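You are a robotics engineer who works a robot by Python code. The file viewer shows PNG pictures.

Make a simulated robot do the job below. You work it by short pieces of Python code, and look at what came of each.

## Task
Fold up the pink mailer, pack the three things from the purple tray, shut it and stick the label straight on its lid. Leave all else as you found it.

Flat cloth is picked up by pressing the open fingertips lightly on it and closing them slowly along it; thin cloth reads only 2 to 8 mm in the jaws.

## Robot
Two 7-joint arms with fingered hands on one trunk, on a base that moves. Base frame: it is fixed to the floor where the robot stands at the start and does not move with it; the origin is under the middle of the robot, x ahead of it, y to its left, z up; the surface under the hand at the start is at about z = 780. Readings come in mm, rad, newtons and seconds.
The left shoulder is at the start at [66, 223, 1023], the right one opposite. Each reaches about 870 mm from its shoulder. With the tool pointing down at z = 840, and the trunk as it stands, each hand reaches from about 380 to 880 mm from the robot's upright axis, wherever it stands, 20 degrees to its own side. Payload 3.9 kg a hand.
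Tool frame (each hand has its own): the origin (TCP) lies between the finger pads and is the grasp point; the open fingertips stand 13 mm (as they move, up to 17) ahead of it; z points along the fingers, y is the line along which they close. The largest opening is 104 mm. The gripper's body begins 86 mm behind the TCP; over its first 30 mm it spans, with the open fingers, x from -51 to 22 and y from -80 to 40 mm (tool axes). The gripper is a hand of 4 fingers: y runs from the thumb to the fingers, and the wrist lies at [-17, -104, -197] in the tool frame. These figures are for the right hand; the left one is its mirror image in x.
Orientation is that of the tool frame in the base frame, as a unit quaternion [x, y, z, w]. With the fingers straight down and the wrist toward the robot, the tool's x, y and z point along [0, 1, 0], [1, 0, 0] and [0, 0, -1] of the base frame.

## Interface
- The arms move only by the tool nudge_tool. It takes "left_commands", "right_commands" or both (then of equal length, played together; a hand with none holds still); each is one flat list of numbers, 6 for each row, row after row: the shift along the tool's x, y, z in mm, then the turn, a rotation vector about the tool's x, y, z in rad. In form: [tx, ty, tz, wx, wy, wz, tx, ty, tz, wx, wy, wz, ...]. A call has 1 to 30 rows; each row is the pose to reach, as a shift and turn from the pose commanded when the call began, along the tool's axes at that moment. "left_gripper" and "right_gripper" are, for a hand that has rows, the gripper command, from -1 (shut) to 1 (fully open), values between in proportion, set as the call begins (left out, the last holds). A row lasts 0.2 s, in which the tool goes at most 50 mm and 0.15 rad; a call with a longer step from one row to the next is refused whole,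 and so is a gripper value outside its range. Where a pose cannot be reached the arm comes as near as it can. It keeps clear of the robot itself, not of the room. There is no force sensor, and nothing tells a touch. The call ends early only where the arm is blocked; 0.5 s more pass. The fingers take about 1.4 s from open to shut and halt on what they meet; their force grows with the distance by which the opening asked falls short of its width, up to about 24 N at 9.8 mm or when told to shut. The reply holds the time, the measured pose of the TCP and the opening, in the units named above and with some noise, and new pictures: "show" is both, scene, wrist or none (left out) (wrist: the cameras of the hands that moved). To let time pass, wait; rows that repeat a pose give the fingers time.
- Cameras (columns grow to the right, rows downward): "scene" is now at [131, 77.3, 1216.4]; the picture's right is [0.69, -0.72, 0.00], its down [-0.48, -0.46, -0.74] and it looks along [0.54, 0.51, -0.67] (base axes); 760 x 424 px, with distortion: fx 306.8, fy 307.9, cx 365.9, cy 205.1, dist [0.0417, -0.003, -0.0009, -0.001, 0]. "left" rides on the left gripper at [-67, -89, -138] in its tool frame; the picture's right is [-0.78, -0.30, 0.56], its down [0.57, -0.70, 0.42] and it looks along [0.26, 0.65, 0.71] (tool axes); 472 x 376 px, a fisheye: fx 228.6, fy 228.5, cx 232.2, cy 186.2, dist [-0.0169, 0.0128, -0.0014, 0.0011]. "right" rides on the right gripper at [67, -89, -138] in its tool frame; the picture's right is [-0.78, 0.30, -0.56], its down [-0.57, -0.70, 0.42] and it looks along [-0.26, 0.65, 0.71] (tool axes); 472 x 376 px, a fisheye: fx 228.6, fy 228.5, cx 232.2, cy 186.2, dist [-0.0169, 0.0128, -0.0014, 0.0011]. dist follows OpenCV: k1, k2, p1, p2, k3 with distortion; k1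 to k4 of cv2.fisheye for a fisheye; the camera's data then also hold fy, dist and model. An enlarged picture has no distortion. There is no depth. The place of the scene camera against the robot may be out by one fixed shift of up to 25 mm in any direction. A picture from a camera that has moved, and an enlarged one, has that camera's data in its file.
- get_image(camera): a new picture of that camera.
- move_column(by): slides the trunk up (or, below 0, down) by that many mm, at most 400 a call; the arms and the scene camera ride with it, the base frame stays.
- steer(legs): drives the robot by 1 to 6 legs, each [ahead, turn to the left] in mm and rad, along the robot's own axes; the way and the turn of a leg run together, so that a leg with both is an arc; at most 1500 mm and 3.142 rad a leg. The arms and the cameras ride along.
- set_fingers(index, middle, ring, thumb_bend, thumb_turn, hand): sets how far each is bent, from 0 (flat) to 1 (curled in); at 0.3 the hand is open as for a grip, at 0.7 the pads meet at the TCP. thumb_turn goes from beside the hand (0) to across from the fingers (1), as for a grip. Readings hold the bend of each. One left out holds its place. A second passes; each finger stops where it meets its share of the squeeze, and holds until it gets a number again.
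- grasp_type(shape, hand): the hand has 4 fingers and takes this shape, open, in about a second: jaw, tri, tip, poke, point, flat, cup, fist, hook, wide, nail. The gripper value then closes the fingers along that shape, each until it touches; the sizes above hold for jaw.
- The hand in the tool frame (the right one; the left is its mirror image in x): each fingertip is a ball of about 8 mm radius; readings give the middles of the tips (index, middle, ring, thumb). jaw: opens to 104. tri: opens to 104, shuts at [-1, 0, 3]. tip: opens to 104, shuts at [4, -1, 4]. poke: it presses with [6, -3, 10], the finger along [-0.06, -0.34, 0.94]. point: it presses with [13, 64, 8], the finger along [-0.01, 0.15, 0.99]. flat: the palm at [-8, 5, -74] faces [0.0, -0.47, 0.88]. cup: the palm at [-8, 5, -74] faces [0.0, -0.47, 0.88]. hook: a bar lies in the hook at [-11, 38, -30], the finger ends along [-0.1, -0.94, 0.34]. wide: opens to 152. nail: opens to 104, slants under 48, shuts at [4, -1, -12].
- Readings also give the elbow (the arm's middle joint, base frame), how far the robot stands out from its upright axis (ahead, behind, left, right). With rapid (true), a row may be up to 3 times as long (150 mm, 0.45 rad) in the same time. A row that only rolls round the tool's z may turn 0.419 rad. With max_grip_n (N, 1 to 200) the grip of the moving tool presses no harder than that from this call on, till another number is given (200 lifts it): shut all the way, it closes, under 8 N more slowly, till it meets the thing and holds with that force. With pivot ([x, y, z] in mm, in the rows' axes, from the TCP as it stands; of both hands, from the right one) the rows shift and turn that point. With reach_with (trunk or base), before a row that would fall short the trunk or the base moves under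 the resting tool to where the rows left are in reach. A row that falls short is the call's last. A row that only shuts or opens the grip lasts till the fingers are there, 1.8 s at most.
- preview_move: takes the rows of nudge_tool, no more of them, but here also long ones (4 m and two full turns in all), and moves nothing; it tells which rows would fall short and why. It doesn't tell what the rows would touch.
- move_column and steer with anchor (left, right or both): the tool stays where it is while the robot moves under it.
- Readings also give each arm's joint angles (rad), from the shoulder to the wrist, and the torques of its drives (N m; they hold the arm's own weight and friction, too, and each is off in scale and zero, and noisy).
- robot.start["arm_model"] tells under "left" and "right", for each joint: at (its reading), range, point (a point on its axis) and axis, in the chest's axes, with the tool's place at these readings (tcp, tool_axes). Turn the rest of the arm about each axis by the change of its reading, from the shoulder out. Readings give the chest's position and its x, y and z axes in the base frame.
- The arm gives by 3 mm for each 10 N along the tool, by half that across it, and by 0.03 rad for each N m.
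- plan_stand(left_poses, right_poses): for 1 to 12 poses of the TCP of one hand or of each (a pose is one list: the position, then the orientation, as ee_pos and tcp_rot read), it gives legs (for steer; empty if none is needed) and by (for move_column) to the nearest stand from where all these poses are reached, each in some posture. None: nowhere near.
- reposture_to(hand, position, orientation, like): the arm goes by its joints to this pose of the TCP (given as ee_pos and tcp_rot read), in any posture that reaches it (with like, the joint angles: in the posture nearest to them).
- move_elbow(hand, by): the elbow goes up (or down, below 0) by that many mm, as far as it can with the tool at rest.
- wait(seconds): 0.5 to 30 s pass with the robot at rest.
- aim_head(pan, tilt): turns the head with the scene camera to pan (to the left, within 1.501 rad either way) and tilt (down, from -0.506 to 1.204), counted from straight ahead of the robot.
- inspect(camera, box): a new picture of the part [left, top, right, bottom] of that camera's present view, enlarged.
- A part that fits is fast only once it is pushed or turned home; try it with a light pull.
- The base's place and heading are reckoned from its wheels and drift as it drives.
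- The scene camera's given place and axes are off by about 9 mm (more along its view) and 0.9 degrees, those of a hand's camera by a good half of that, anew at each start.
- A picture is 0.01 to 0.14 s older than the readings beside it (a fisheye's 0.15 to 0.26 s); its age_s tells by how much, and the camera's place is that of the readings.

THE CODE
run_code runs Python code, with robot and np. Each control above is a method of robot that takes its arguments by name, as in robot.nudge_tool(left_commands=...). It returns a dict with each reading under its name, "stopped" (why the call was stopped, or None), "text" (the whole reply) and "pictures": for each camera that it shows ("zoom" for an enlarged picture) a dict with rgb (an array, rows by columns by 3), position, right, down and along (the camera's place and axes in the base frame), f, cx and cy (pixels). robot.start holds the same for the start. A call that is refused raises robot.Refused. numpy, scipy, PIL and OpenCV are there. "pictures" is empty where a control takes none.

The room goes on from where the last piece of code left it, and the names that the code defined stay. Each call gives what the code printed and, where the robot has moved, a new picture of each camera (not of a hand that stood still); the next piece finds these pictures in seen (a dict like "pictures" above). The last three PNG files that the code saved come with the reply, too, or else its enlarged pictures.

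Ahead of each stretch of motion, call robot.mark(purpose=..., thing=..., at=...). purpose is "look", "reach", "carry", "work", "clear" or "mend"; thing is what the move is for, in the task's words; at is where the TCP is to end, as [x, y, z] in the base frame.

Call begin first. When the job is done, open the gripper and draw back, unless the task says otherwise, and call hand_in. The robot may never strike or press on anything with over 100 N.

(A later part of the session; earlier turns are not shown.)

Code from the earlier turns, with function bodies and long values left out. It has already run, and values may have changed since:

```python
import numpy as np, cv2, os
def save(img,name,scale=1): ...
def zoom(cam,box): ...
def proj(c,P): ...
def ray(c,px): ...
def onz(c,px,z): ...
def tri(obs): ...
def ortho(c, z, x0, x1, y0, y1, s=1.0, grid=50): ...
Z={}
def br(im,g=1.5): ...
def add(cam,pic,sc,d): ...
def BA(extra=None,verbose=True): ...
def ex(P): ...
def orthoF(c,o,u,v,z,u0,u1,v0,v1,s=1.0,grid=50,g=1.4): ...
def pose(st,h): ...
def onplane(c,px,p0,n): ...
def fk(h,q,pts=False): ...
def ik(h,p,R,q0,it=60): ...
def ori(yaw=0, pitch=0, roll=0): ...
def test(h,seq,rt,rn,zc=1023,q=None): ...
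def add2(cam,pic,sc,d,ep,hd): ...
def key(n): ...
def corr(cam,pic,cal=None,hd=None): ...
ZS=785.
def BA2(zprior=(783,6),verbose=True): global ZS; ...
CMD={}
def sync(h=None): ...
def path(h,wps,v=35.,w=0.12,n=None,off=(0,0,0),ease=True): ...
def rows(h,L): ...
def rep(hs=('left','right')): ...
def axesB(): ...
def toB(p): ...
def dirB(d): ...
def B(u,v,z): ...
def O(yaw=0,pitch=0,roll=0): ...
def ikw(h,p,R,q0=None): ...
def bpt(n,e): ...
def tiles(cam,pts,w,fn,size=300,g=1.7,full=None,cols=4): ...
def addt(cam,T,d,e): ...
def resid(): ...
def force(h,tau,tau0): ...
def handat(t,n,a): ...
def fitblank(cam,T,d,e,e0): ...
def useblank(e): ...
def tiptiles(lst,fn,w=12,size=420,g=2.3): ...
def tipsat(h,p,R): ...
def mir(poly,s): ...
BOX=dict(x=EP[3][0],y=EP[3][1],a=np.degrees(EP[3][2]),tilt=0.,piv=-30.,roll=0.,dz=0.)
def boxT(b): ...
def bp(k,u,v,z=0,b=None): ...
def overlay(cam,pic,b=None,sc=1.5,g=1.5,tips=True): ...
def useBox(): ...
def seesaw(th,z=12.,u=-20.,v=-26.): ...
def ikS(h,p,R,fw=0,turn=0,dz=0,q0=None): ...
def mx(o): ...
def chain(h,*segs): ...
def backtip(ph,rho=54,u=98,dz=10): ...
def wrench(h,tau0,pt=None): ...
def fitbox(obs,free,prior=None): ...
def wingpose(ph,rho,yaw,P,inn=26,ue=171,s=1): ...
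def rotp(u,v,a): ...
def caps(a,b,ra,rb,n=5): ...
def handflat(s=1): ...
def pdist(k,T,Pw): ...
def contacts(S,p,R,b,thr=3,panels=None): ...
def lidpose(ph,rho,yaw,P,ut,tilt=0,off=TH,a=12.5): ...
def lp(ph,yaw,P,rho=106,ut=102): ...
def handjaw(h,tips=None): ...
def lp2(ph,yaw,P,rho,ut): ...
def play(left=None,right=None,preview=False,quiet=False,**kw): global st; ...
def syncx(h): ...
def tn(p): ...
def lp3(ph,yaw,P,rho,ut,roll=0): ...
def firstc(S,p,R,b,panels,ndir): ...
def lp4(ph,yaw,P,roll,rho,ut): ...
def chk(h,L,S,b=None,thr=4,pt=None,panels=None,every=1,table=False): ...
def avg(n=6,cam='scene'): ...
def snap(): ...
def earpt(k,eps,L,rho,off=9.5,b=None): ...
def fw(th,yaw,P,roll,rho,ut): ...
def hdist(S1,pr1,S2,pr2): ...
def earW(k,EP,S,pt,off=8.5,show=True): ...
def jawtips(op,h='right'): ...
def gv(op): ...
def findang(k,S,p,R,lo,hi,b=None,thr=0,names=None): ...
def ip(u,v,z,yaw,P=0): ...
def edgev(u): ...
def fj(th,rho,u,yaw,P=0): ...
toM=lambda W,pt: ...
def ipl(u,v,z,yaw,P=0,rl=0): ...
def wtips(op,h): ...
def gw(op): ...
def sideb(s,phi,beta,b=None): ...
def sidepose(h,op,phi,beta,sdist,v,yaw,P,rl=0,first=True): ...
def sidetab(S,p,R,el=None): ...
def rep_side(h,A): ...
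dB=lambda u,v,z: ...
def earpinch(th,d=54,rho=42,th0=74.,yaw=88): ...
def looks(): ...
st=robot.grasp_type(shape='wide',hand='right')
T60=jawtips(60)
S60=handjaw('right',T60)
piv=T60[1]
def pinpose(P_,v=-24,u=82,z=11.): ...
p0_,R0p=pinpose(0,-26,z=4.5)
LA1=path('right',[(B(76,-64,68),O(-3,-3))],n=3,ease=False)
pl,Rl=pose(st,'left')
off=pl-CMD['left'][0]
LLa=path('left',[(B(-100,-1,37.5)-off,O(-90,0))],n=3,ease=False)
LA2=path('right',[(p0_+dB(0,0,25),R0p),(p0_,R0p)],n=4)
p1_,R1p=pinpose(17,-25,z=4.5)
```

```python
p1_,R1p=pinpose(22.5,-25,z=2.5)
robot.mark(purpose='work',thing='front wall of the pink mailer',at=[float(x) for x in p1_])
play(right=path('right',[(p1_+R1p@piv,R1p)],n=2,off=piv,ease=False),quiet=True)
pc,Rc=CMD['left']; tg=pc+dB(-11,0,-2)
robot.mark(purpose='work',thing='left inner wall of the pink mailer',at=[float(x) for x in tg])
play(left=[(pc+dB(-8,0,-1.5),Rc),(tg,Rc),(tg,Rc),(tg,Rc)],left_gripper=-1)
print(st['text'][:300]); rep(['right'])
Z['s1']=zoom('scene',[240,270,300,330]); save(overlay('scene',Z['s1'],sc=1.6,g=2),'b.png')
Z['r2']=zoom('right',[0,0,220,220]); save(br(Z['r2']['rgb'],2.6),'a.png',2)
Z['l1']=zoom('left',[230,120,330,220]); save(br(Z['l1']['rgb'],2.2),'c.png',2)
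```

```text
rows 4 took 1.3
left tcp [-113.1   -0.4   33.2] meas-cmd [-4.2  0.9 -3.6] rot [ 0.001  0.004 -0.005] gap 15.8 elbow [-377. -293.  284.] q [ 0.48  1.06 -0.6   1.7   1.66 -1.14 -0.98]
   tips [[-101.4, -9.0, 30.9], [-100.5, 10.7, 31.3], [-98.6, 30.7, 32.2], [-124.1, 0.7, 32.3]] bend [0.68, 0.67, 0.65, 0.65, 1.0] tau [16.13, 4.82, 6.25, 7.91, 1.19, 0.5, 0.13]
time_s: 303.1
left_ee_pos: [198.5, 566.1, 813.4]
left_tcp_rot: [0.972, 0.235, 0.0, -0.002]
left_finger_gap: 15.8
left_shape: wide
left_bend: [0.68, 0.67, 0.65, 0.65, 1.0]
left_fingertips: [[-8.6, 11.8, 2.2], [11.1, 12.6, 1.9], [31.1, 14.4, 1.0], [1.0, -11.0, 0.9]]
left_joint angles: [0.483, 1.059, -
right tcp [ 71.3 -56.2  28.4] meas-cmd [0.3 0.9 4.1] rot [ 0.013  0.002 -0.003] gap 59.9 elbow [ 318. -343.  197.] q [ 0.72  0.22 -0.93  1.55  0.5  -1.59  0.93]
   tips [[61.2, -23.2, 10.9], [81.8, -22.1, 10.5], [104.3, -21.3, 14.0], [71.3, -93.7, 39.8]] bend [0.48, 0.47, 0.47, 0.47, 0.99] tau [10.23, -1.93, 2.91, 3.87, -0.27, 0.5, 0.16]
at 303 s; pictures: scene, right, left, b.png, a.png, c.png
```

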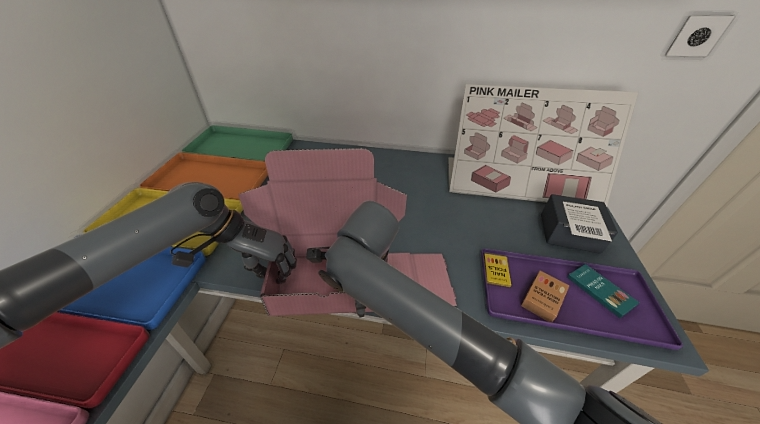

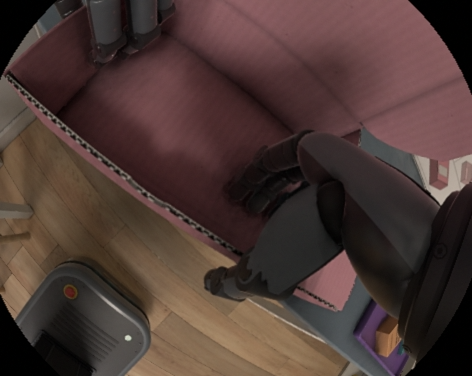

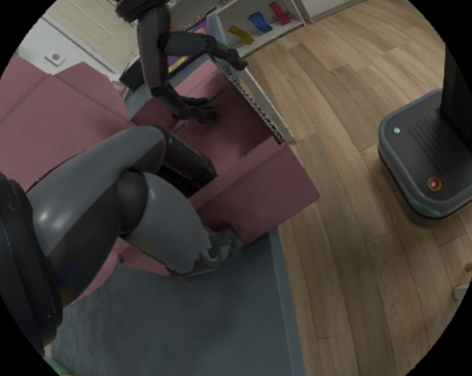

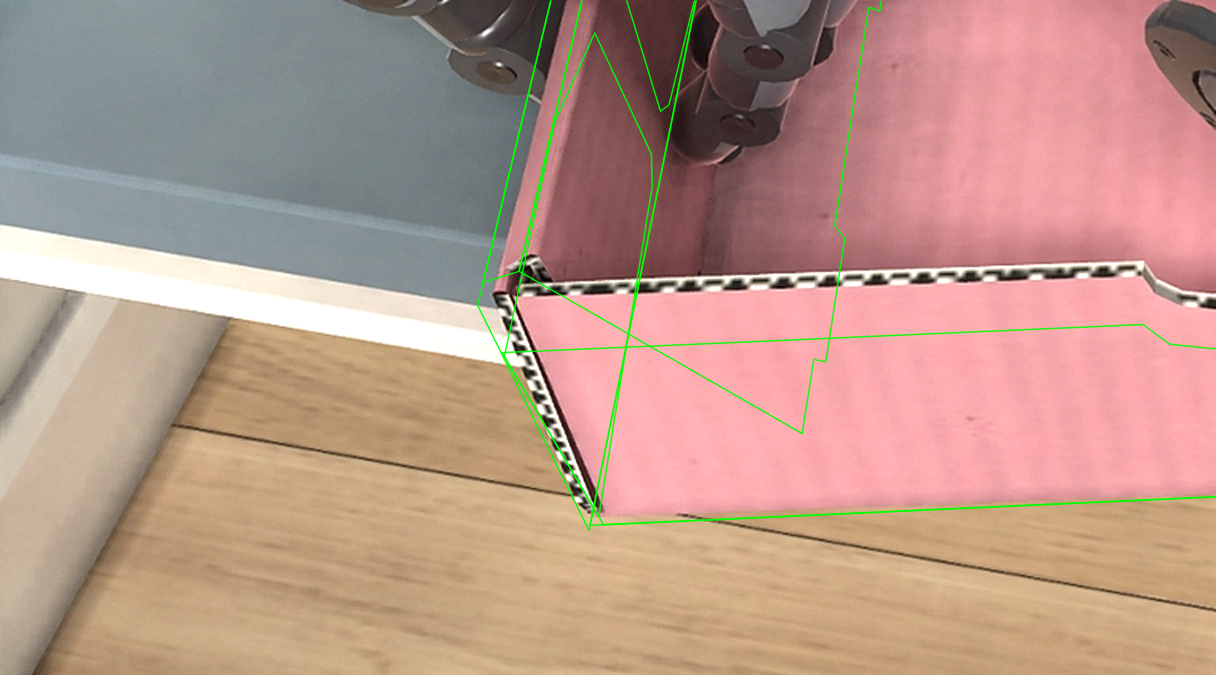

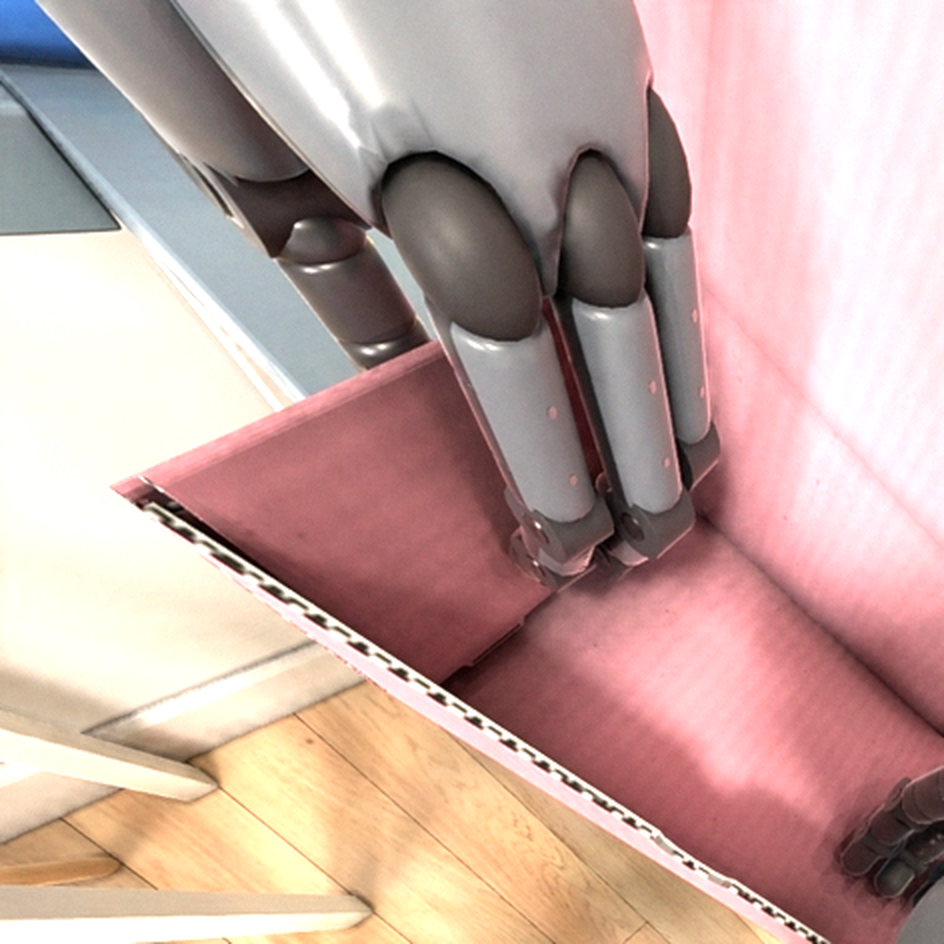

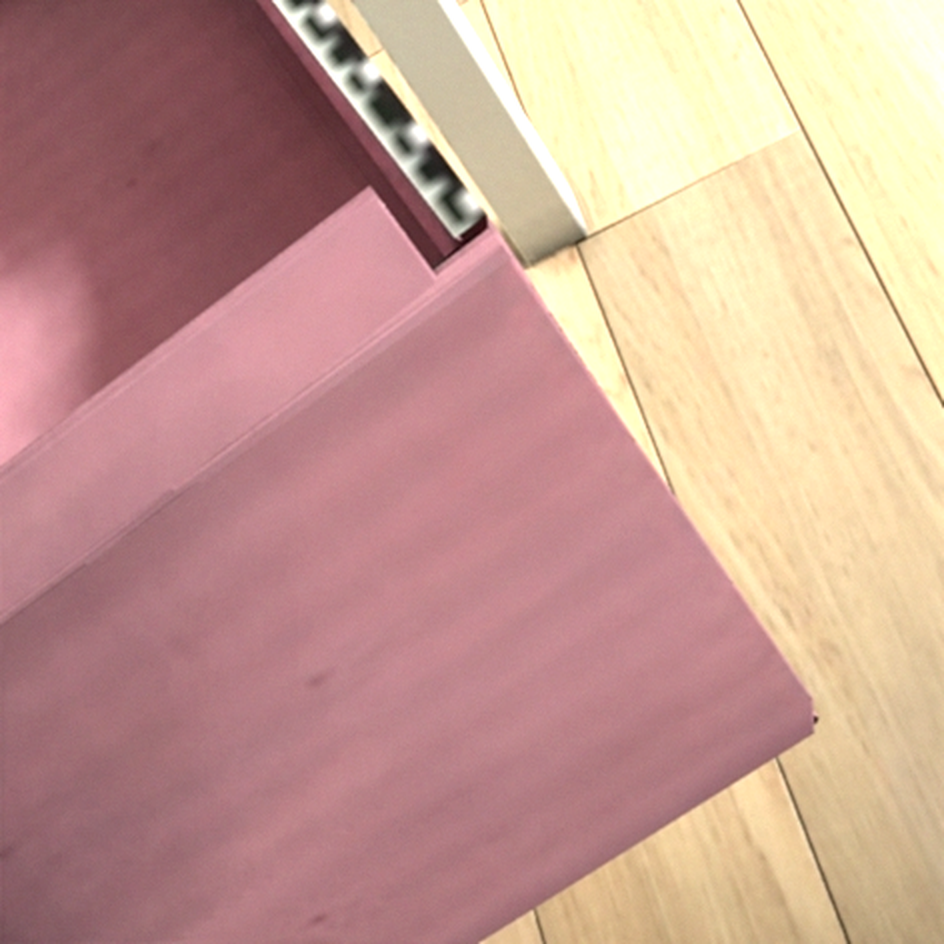

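```python
Z['r1']=zoom('right',[45,80,105,140]); save(br(Z['r1']['rgb'],3.2),'a.png',2)
Z['s2']=zoom('scene',[266,275,296,300]); save(br(Z['s2']['rgb'],2.4),'b.png',1.6)
Z['s3']=zoom('scene',[256,290,280,320]); save(br(Z['s3']['rgb'],2.2),'c.png',1.6)
print(st['text'][-600:])
```

```text
.2, 37.1, 4.0], [-10.4, 38.3, 4.0], [-32.9, 37.8, 0.3], [-0.1, -39.1, 3.4]]
right_joint angles: [0.721, 0.216, -0.93, 1.553, 0.503, -1.59, 0.929]
right_joint torques: [10.23, -1.93, 2.91, 3.87, -0.27, 0.5, 0.16]
right_elbow: [93.3, 25.5, 977.4]
left joints allow a turn about the tool's z of: [2.443, -2.094]
trunk travel left (down, up): [-634.0, 306.0]
robot x, y, heading: [-248.9, 174.9, 0.297]
stands out: [601.0, 236.0, 533.0, 304.0]
chest position: [-248.5, 171.8, 1182.4]
chest axes: [[0.9578, 0.2874, 0.0012], [-0.2874, 0.9578, -0.0005], [-0.0013, 0.0002, 1.0]]
head pan, tilt: [0.15, 0.721]
at 303 s; pictures: a.png, b.png, c.png
```

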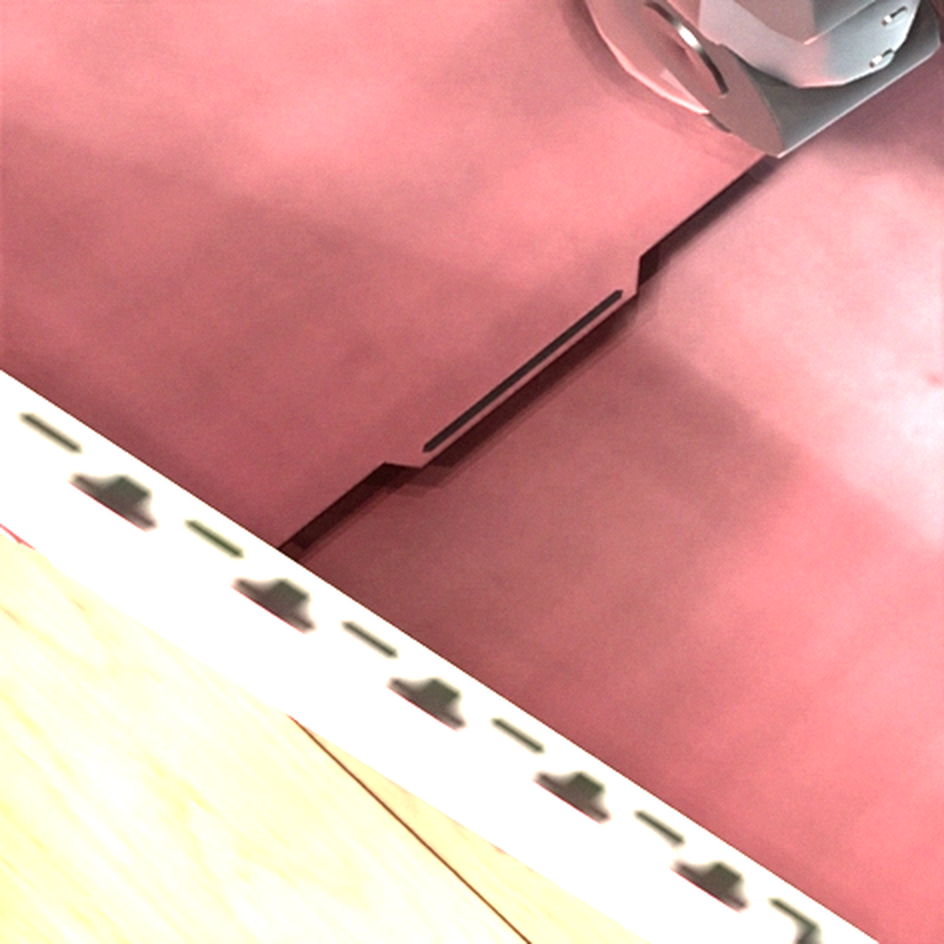

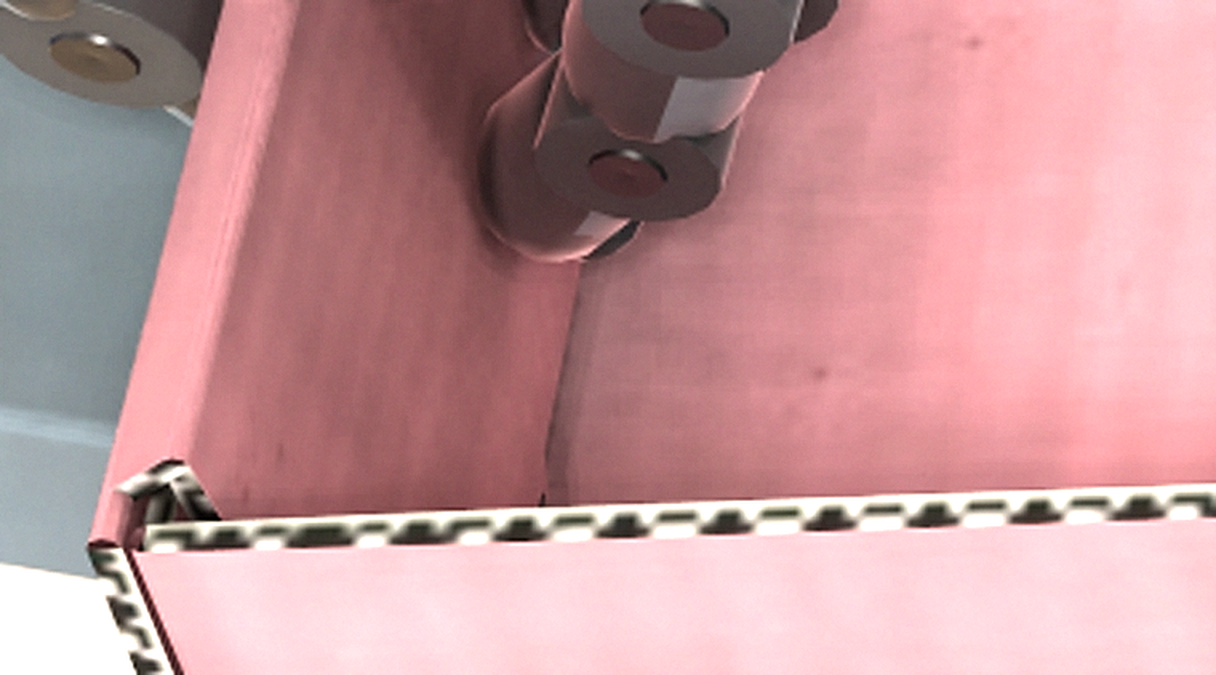

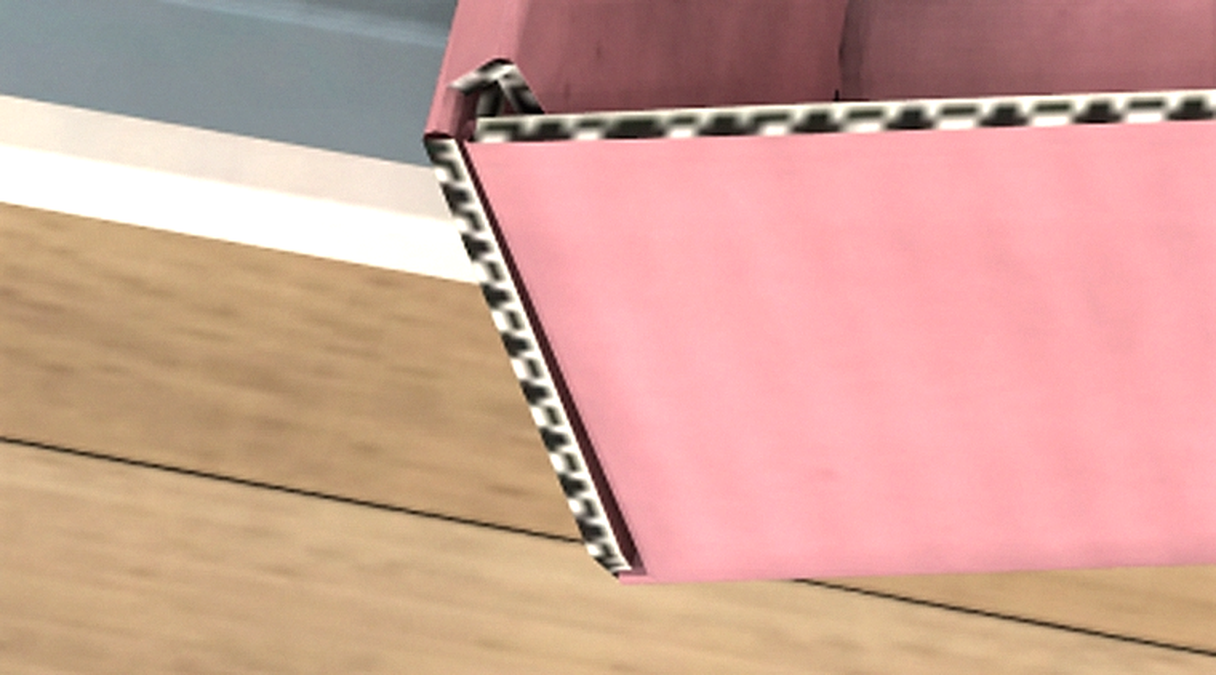

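```python
Z['z2']=zoom('scene',[230,190,430,335]); save(overlay('scene',Z['z2'],sc=2),'c.png')
Z['r3']=zoom('right',[130,10,210,90]); save(br(Z['r3']['rgb'],3.0),'a.png',2)
Z['r4']=zoom('right',[0,45,50,95]); save(br(Z['r4']['rgb'],2.4),'b.png',2)
```

```text
at 303 s; pictures: c.png, a.png, b.png
```

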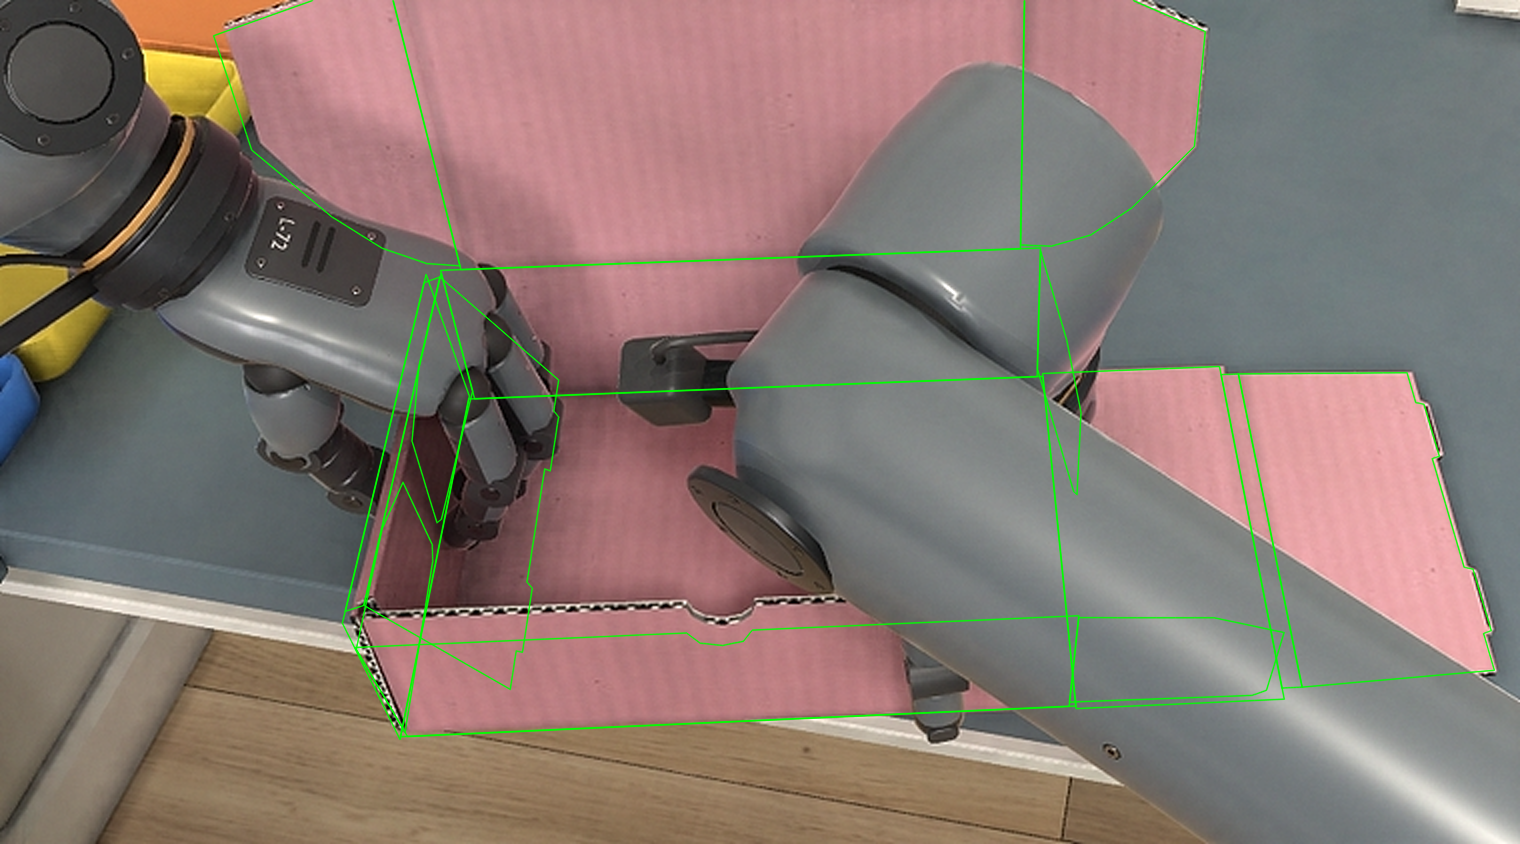

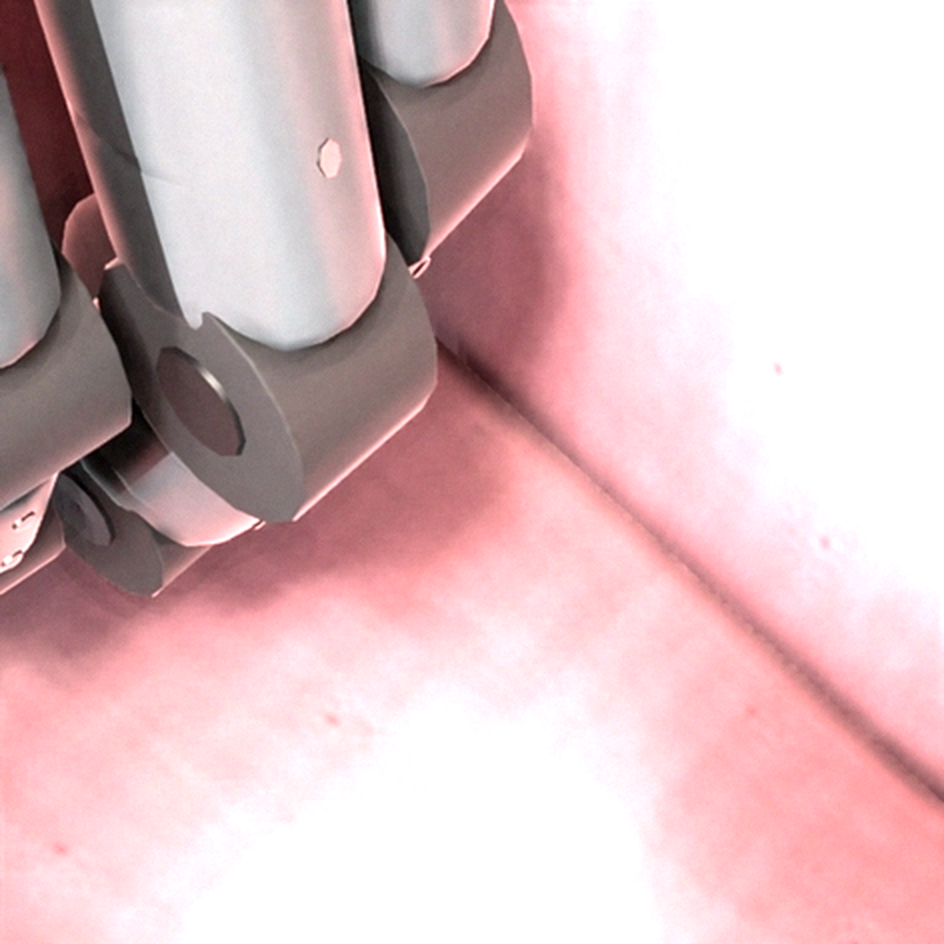

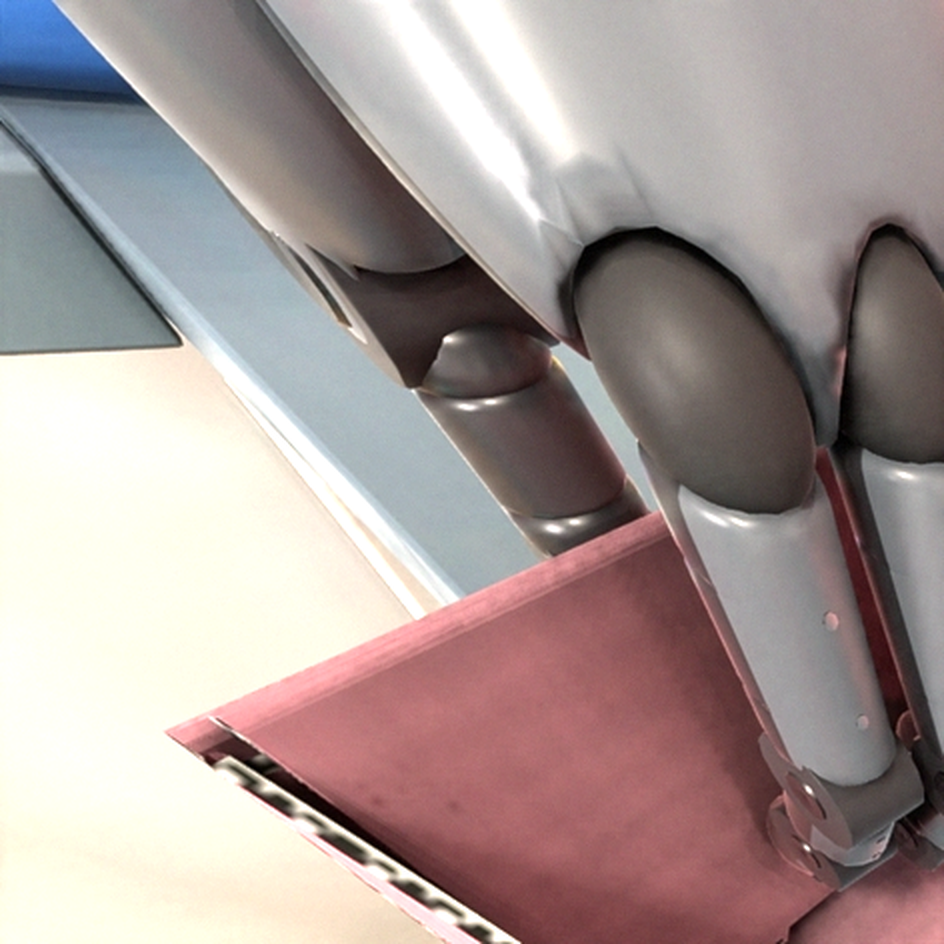

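```python
BOX.update(F=90.,oL=90.,tL=65.,iL=105.)
obs=[('scene',Z['s3'],1.6,{('F',-115.6,-146.4,-3):(468,142),('oL',-191.8,-75.3,-3):(425,137),('oL',-118,-75.3,-1.5):(612,572),('F',-115.6,-74.3,-3):(645,575),('iL',-199,-71,0):(500,84),('iL',-268.9,-25,-3):(840,42)}),
('scene',Z['z2'],2,{('wR',171,263.5,-1.5):(1206,27),('wL',-171,263.5,0):(225,27),('oR',191.8,75.8):(1223,366),('iR',268.9,68.6):(1412,372),('iR',268.9,-67.8):(1497,671)}),
('right',Z['r1'],2,{('iL',-272,-26,-3):(637,293),('iL',-272,-52,-3):(423,466),('iL',-268.9,-25,-3):(640,258),('iL',-268.9,-53,-3):(385,462)}),
('right',Z['r4'],2,{('oL',-191.8,-75.3,-3):(165,733),('iL',-199,-71,-3):(225,722),('F',-115.6,-146.4,0):(228,755)})]
fitbox(obs,['x','y','a','F','Bk','oL','tL','iL'])
useBox()
for k_,pt_ in [('iL',(-272,-39,-3)),('iL',(-272,-39,0)),('iL',(-199,0,0)),('oL',(-191.8,0,0))]:
    print(k_,pt_,np.round(toB(bp(k_,*pt_)),1))
rep()
```

```text
{'x': 252.4, 'y': 465.3, 'a': 27.1, 'F': 91.1, 'Bk': 86.6, 'oL': 91.5, 'tL': 26.5, 'iL': 147.3} origin in frame [1.1 0.9] rms 1.14
iL (-272, -39, -3) [-103.7  -39.    10.5]
iL (-272, -39, 0) [-106.7  -39.    10.3]
iL (-199, 0, 0) [-112.7    0.    83. ]
oL (-191.8, 0, 0) [-116.1    0.    76.7]
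left tcp [-114.2   -2.1   33.2] meas-cmd [-4.2  0.9 -3.6] rot [ 0.001  0.004 -0.005] gap 15.8 elbow [-377. -296.  284.] q [ 0.48  1.06 -0.6   1.7   1.66 -1.14 -0.98]
   tips [[-102.4, -10.6, 30.9], [-101.7, 9.1, 31.3], [-99.9, 29.1, 32.2], [-125.2, -1.1, 32.3]] bend [0.68, 0.67, 0.65, 0.65, 1.0] tau [16.13, 4.82, 6.25, 7.91, 1.19, 0.5, 0.13]
right tcp [ 70.6 -56.6  28.4] meas-cmd [0.3 0.9 4.1] rot [ 0.013  0.002 -0.003] gap 59.9 elbow [ 319. -342.  197.] q [ 0.72  0.22 -0.93  1.55  0.5  -1.59  0.93]
   tips [[60.3, -23.7, 10.9], [80.9, -22.5, 10.5], [103.4, -21.5, 14.0], [70.9, -94.2, 39.8]] bend [0.48, 0.47, 0.47, 0.47, 0.99] tau [10.23, -1.93, 2.91, 3.87, -0.27, 0.5, 0.16]
at 303 s; pictures: none, as the robot has not moved
```

```python
BOX.update(tL=57.,iL=117.,oL=90.)
st=robot.wait(seconds=0.5); rep(['left']); print(st['left_fingertips'])
Z['r1']=zoom('right',[45,80,105,140]); save(br(Z['r1']['rgb'],3.2),'a.png',2)
```

```text
left tcp [-114.1   -2.    33.4] meas-cmd [-4.1  1.  -3.4] rot [ 0.001  0.006 -0.007] gap 13.4 elbow [-377. -294.  286.] q [ 0.48  1.06 -0.6   1.7   1.66 -1.15 -0.98]
   tips [[-102.5, -10.5, 30.2], [-102.7, 8.8, 31.6], [-102.4, 28.8, 32.1], [-125.1, -1.0, 32.6]] bend [0.69, 0.68, 0.66, 0.66, 1.0] tau [16.2, 4.01, 5.91, 6.85, 1.15, 0.56, 0.21]
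[[-8.5, 11.6, 3.1], [10.8, 11.4, 1.7], [30.8, 11.7, 1.3], [1.0, -11.0, 0.9]]
at 304 s; pictures: scene, a.png
```

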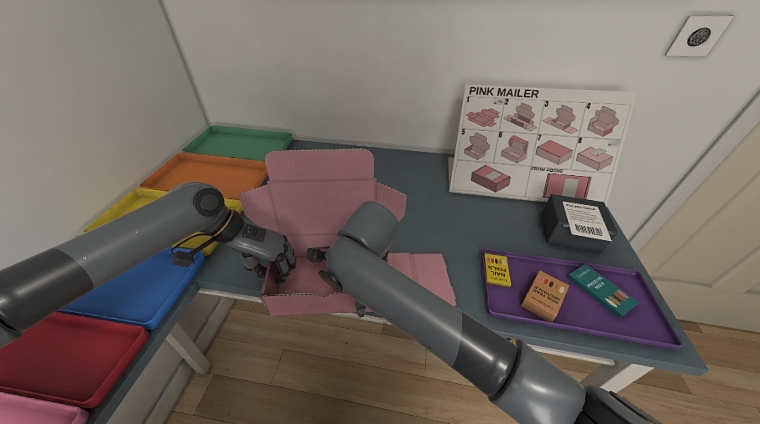

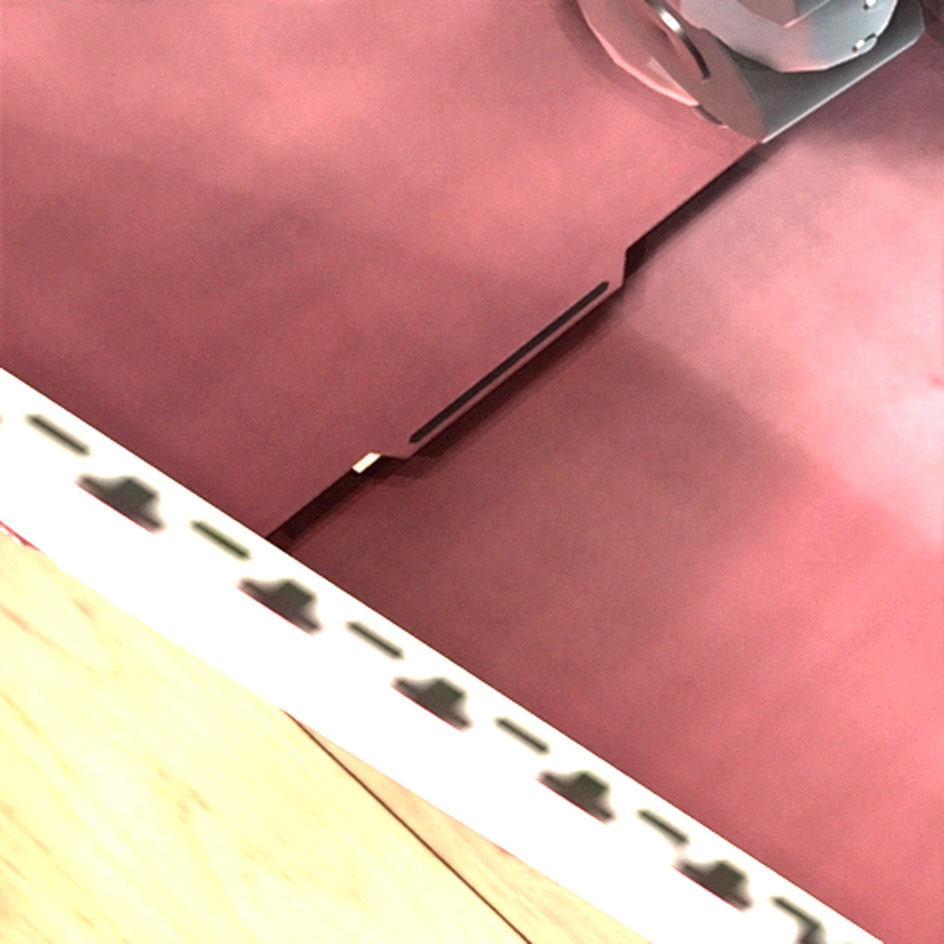

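```python
st=robot.wait(seconds=1.0); rep(['left']); print(st['left_fingertips']); print(st['text'][:120])
Z['r1']=zoom('right',[45,80,105,140]); save(br(Z['r1']['rgb'],3.2),'a.png',2)
Z['s2']=zoom('scene',[266,275,296,300]); save(br(Z['s2']['rgb'],2.4),'b.png',1.6)
```

```text
left tcp [-114.    -2.1   33.4] meas-cmd [-4.   0.9 -3.4] rot [ 0.001  0.006 -0.007] gap 13.4 elbow [-377. -294.  286.] q [ 0.48  1.06 -0.6   1.7   1.66 -1.15 -0.98]
   tips [[-102.4, -10.6, 30.2], [-102.6, 8.7, 31.6], [-101.5, 27.8, 32.5], [-125.0, -1.1, 32.6]] bend [0.69, 0.68, 0.67, 0.66, 1.0] tau [15.54, 4.29, 6.16, 7.72, 1.18, 0.56, 0.17]
[[-8.5, 11.6, 3.1], [10.8, 11.4, 1.7], [29.9, 12.5, 0.9], [1.0, -11.0, 0.9]]
time_s: 304.6
left_ee_pos: [198.6, 565.9, 813.6]
left_tcp_rot: [0.972, 0.234, 0.0, -0.003]
left_finger_gap: 13.4
left_sh
at 305 s; pictures: scene, a.png, b.png
```

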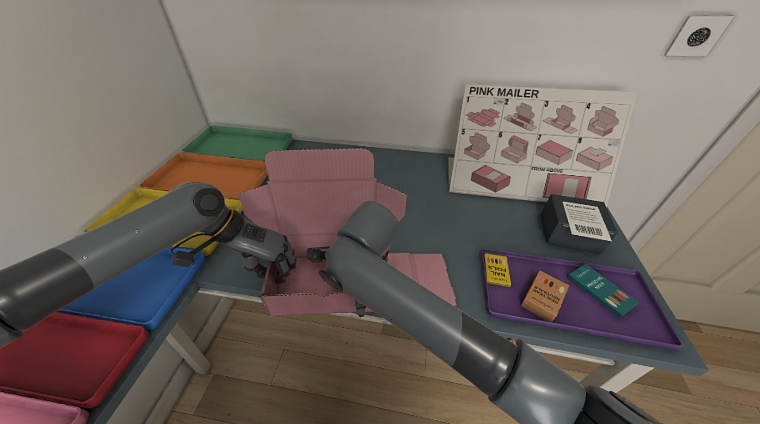

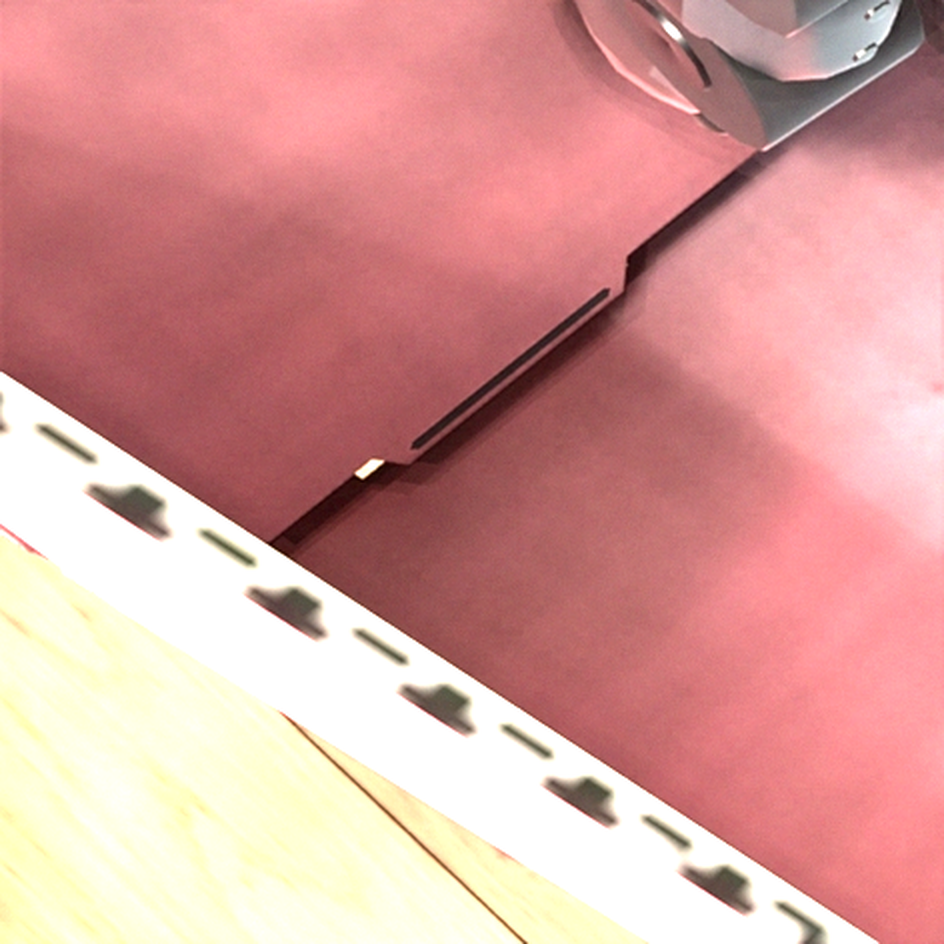

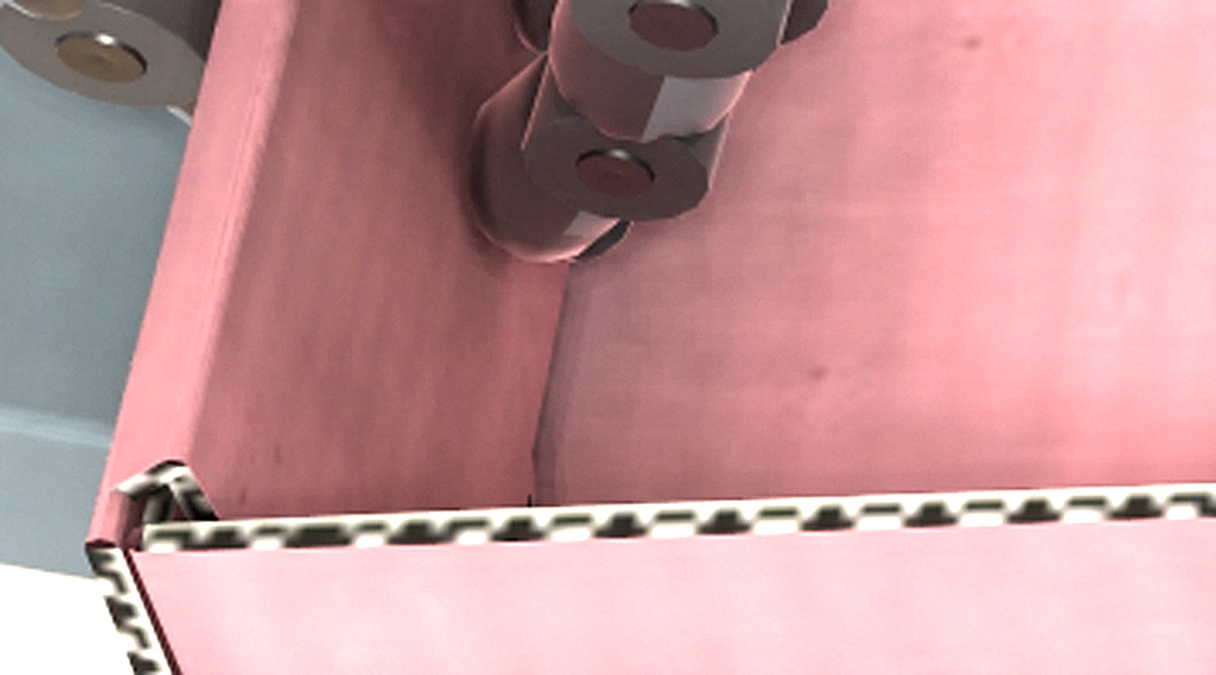

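```python
pc,Rc=CMD['left']; tg=pc+dB(-2,0,-11); Rn=O(-90,7)
robot.mark(purpose='work',thing='left inner wall of the pink mailer',at=[float(x) for x in tg])
play(left=path('left',[(tg,Rn)],n=4,ease=False))
print(st['text'][:160])
Z['r1']=zoom('right',[45,80,105,140]); save(br(Z['r1']['rgb'],3.2),'a.png',2)
Z['s2']=zoom('scene',[266,275,296,300]); save(br(Z['s2']['rgb'],2.4),'b.png',1.6)
```

```text
rows 4 took 1.3
left tcp [-113.6   -1.8   32.5] meas-cmd [-1.5  1.1  6.7] rot [ 0.01  -0.003  0.002] gap 14.4 elbow [-374. -284.  286.] q [ 0.54  1.05 -0.67  1.72  1.54 -1.17 -0.88]
   tips [[-102.4, -10.3, 28.9], [-102.4, 9.8, 30.0], [-102.2, 28.0, 31.3], [-123.9, -2.1, 32.2]] bend [0.7, 0.7, 0.68, 0.66, 1.0] tau [9.97, 3.86, 2.53, 4.24, 0.29, 0.29, 0.12]
time_s: 305.9
left_ee_pos: [199.0, 565.6, 812.7]
left_tcp_rot: [0.97, 0.235, -0.009, -0.059]
left_finger_gap: 14.4
left_shape: wide
left_bend: [0.7, 0.7, 0.68,
at 306 s; pictures: scene, left, a.png, b.png
```

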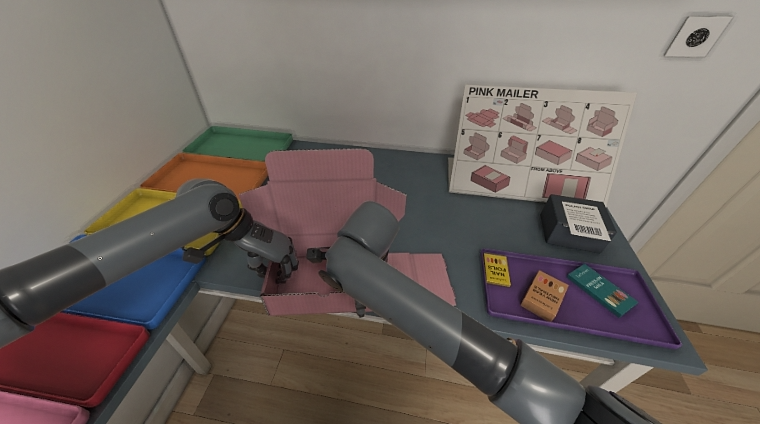

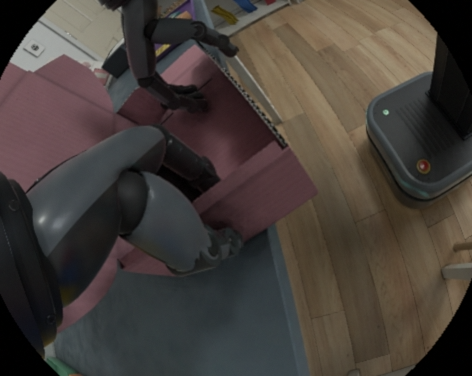

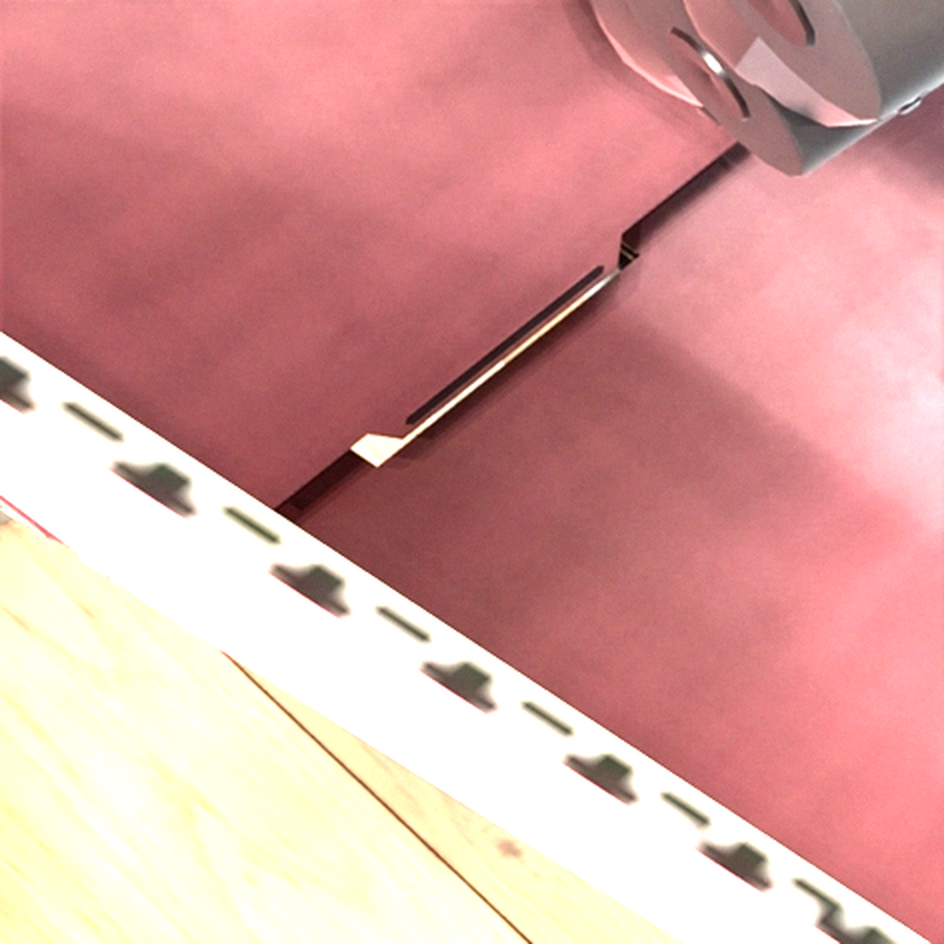

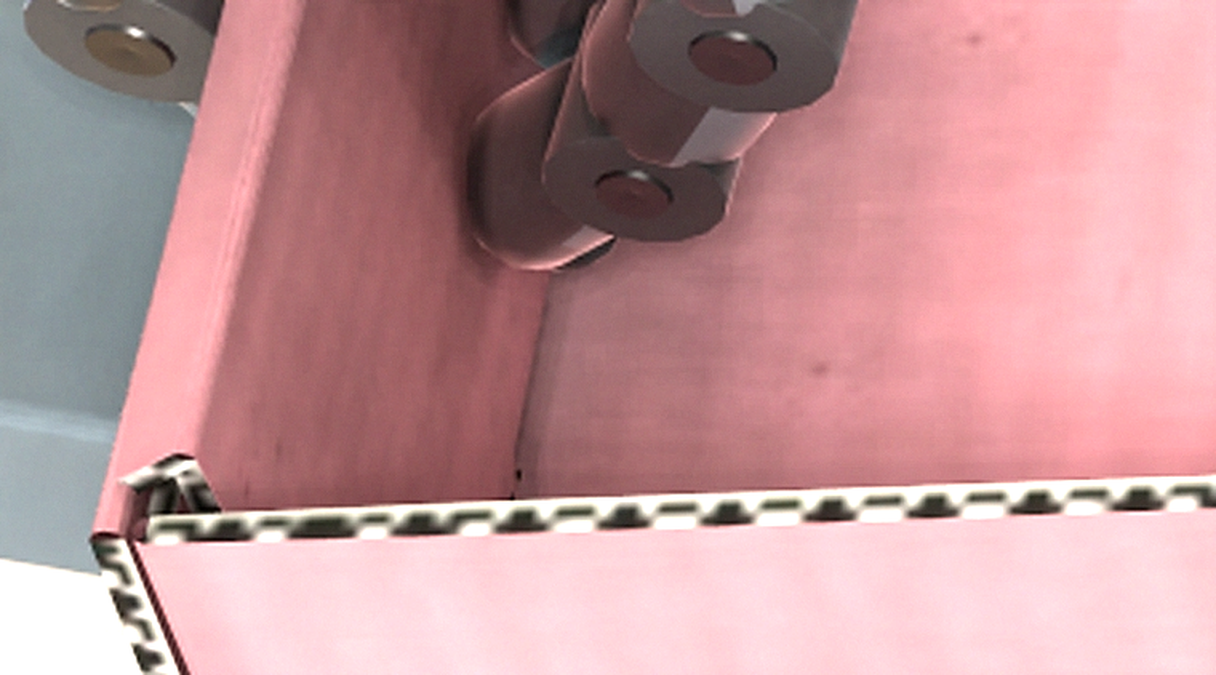

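```python
pc,Rc=CMD['left']; tg=pc+dB(-0.5,0,-5); Rn=O(-90,15)
robot.mark(purpose='work',thing='left inner wall of the pink mailer',at=[float(x) for x in tg])
play(left=path('left',[(tg,Rn)],n=3,ease=False))
print(st['text'][:160])
Z['r1']=zoom('right',[45,80,105,140]); save(br(Z['r1']['rgb'],3.2),'a.png',2)
Z['s2']=zoom('scene',[266,275,296,300]); save(br(Z['s2']['rgb'],2.4),'b.png',1.6)
```

```text
rows 3 took 0.9
left tcp [-112.6   -1.7   30. ] meas-cmd [-0.   1.3  9.2] rot [ 0.012 -0.005 -0.002] gap 14.5 elbow [-361. -273.  293.] q [ 0.6   1.03 -0.75  1.73  1.42 -1.23 -0.78]
   tips [[-104.9, -10.1, 27.0], [-101.9, 9.2, 26.7], [-102.7, 28.3, 29.1], [-123.2, -1.5, 31.7]] bend [0.71, 0.7, 0.7, 0.65, 1.0] tau [6.68, 3.01, 1.24, 1.75, -0.05, 0.25, -0.04]
time_s: 306.8
left_ee_pos: [199.6, 564.8, 810.2]
left_tcp_rot: [0.964, 0.232, -0.024, -0.126]
left_finger_gap: 14.5
left_shape: wide
left_bend: [0.71, 0.7, 0.7,
at 307 s; pictures: scene, left, a.png, b.png
```

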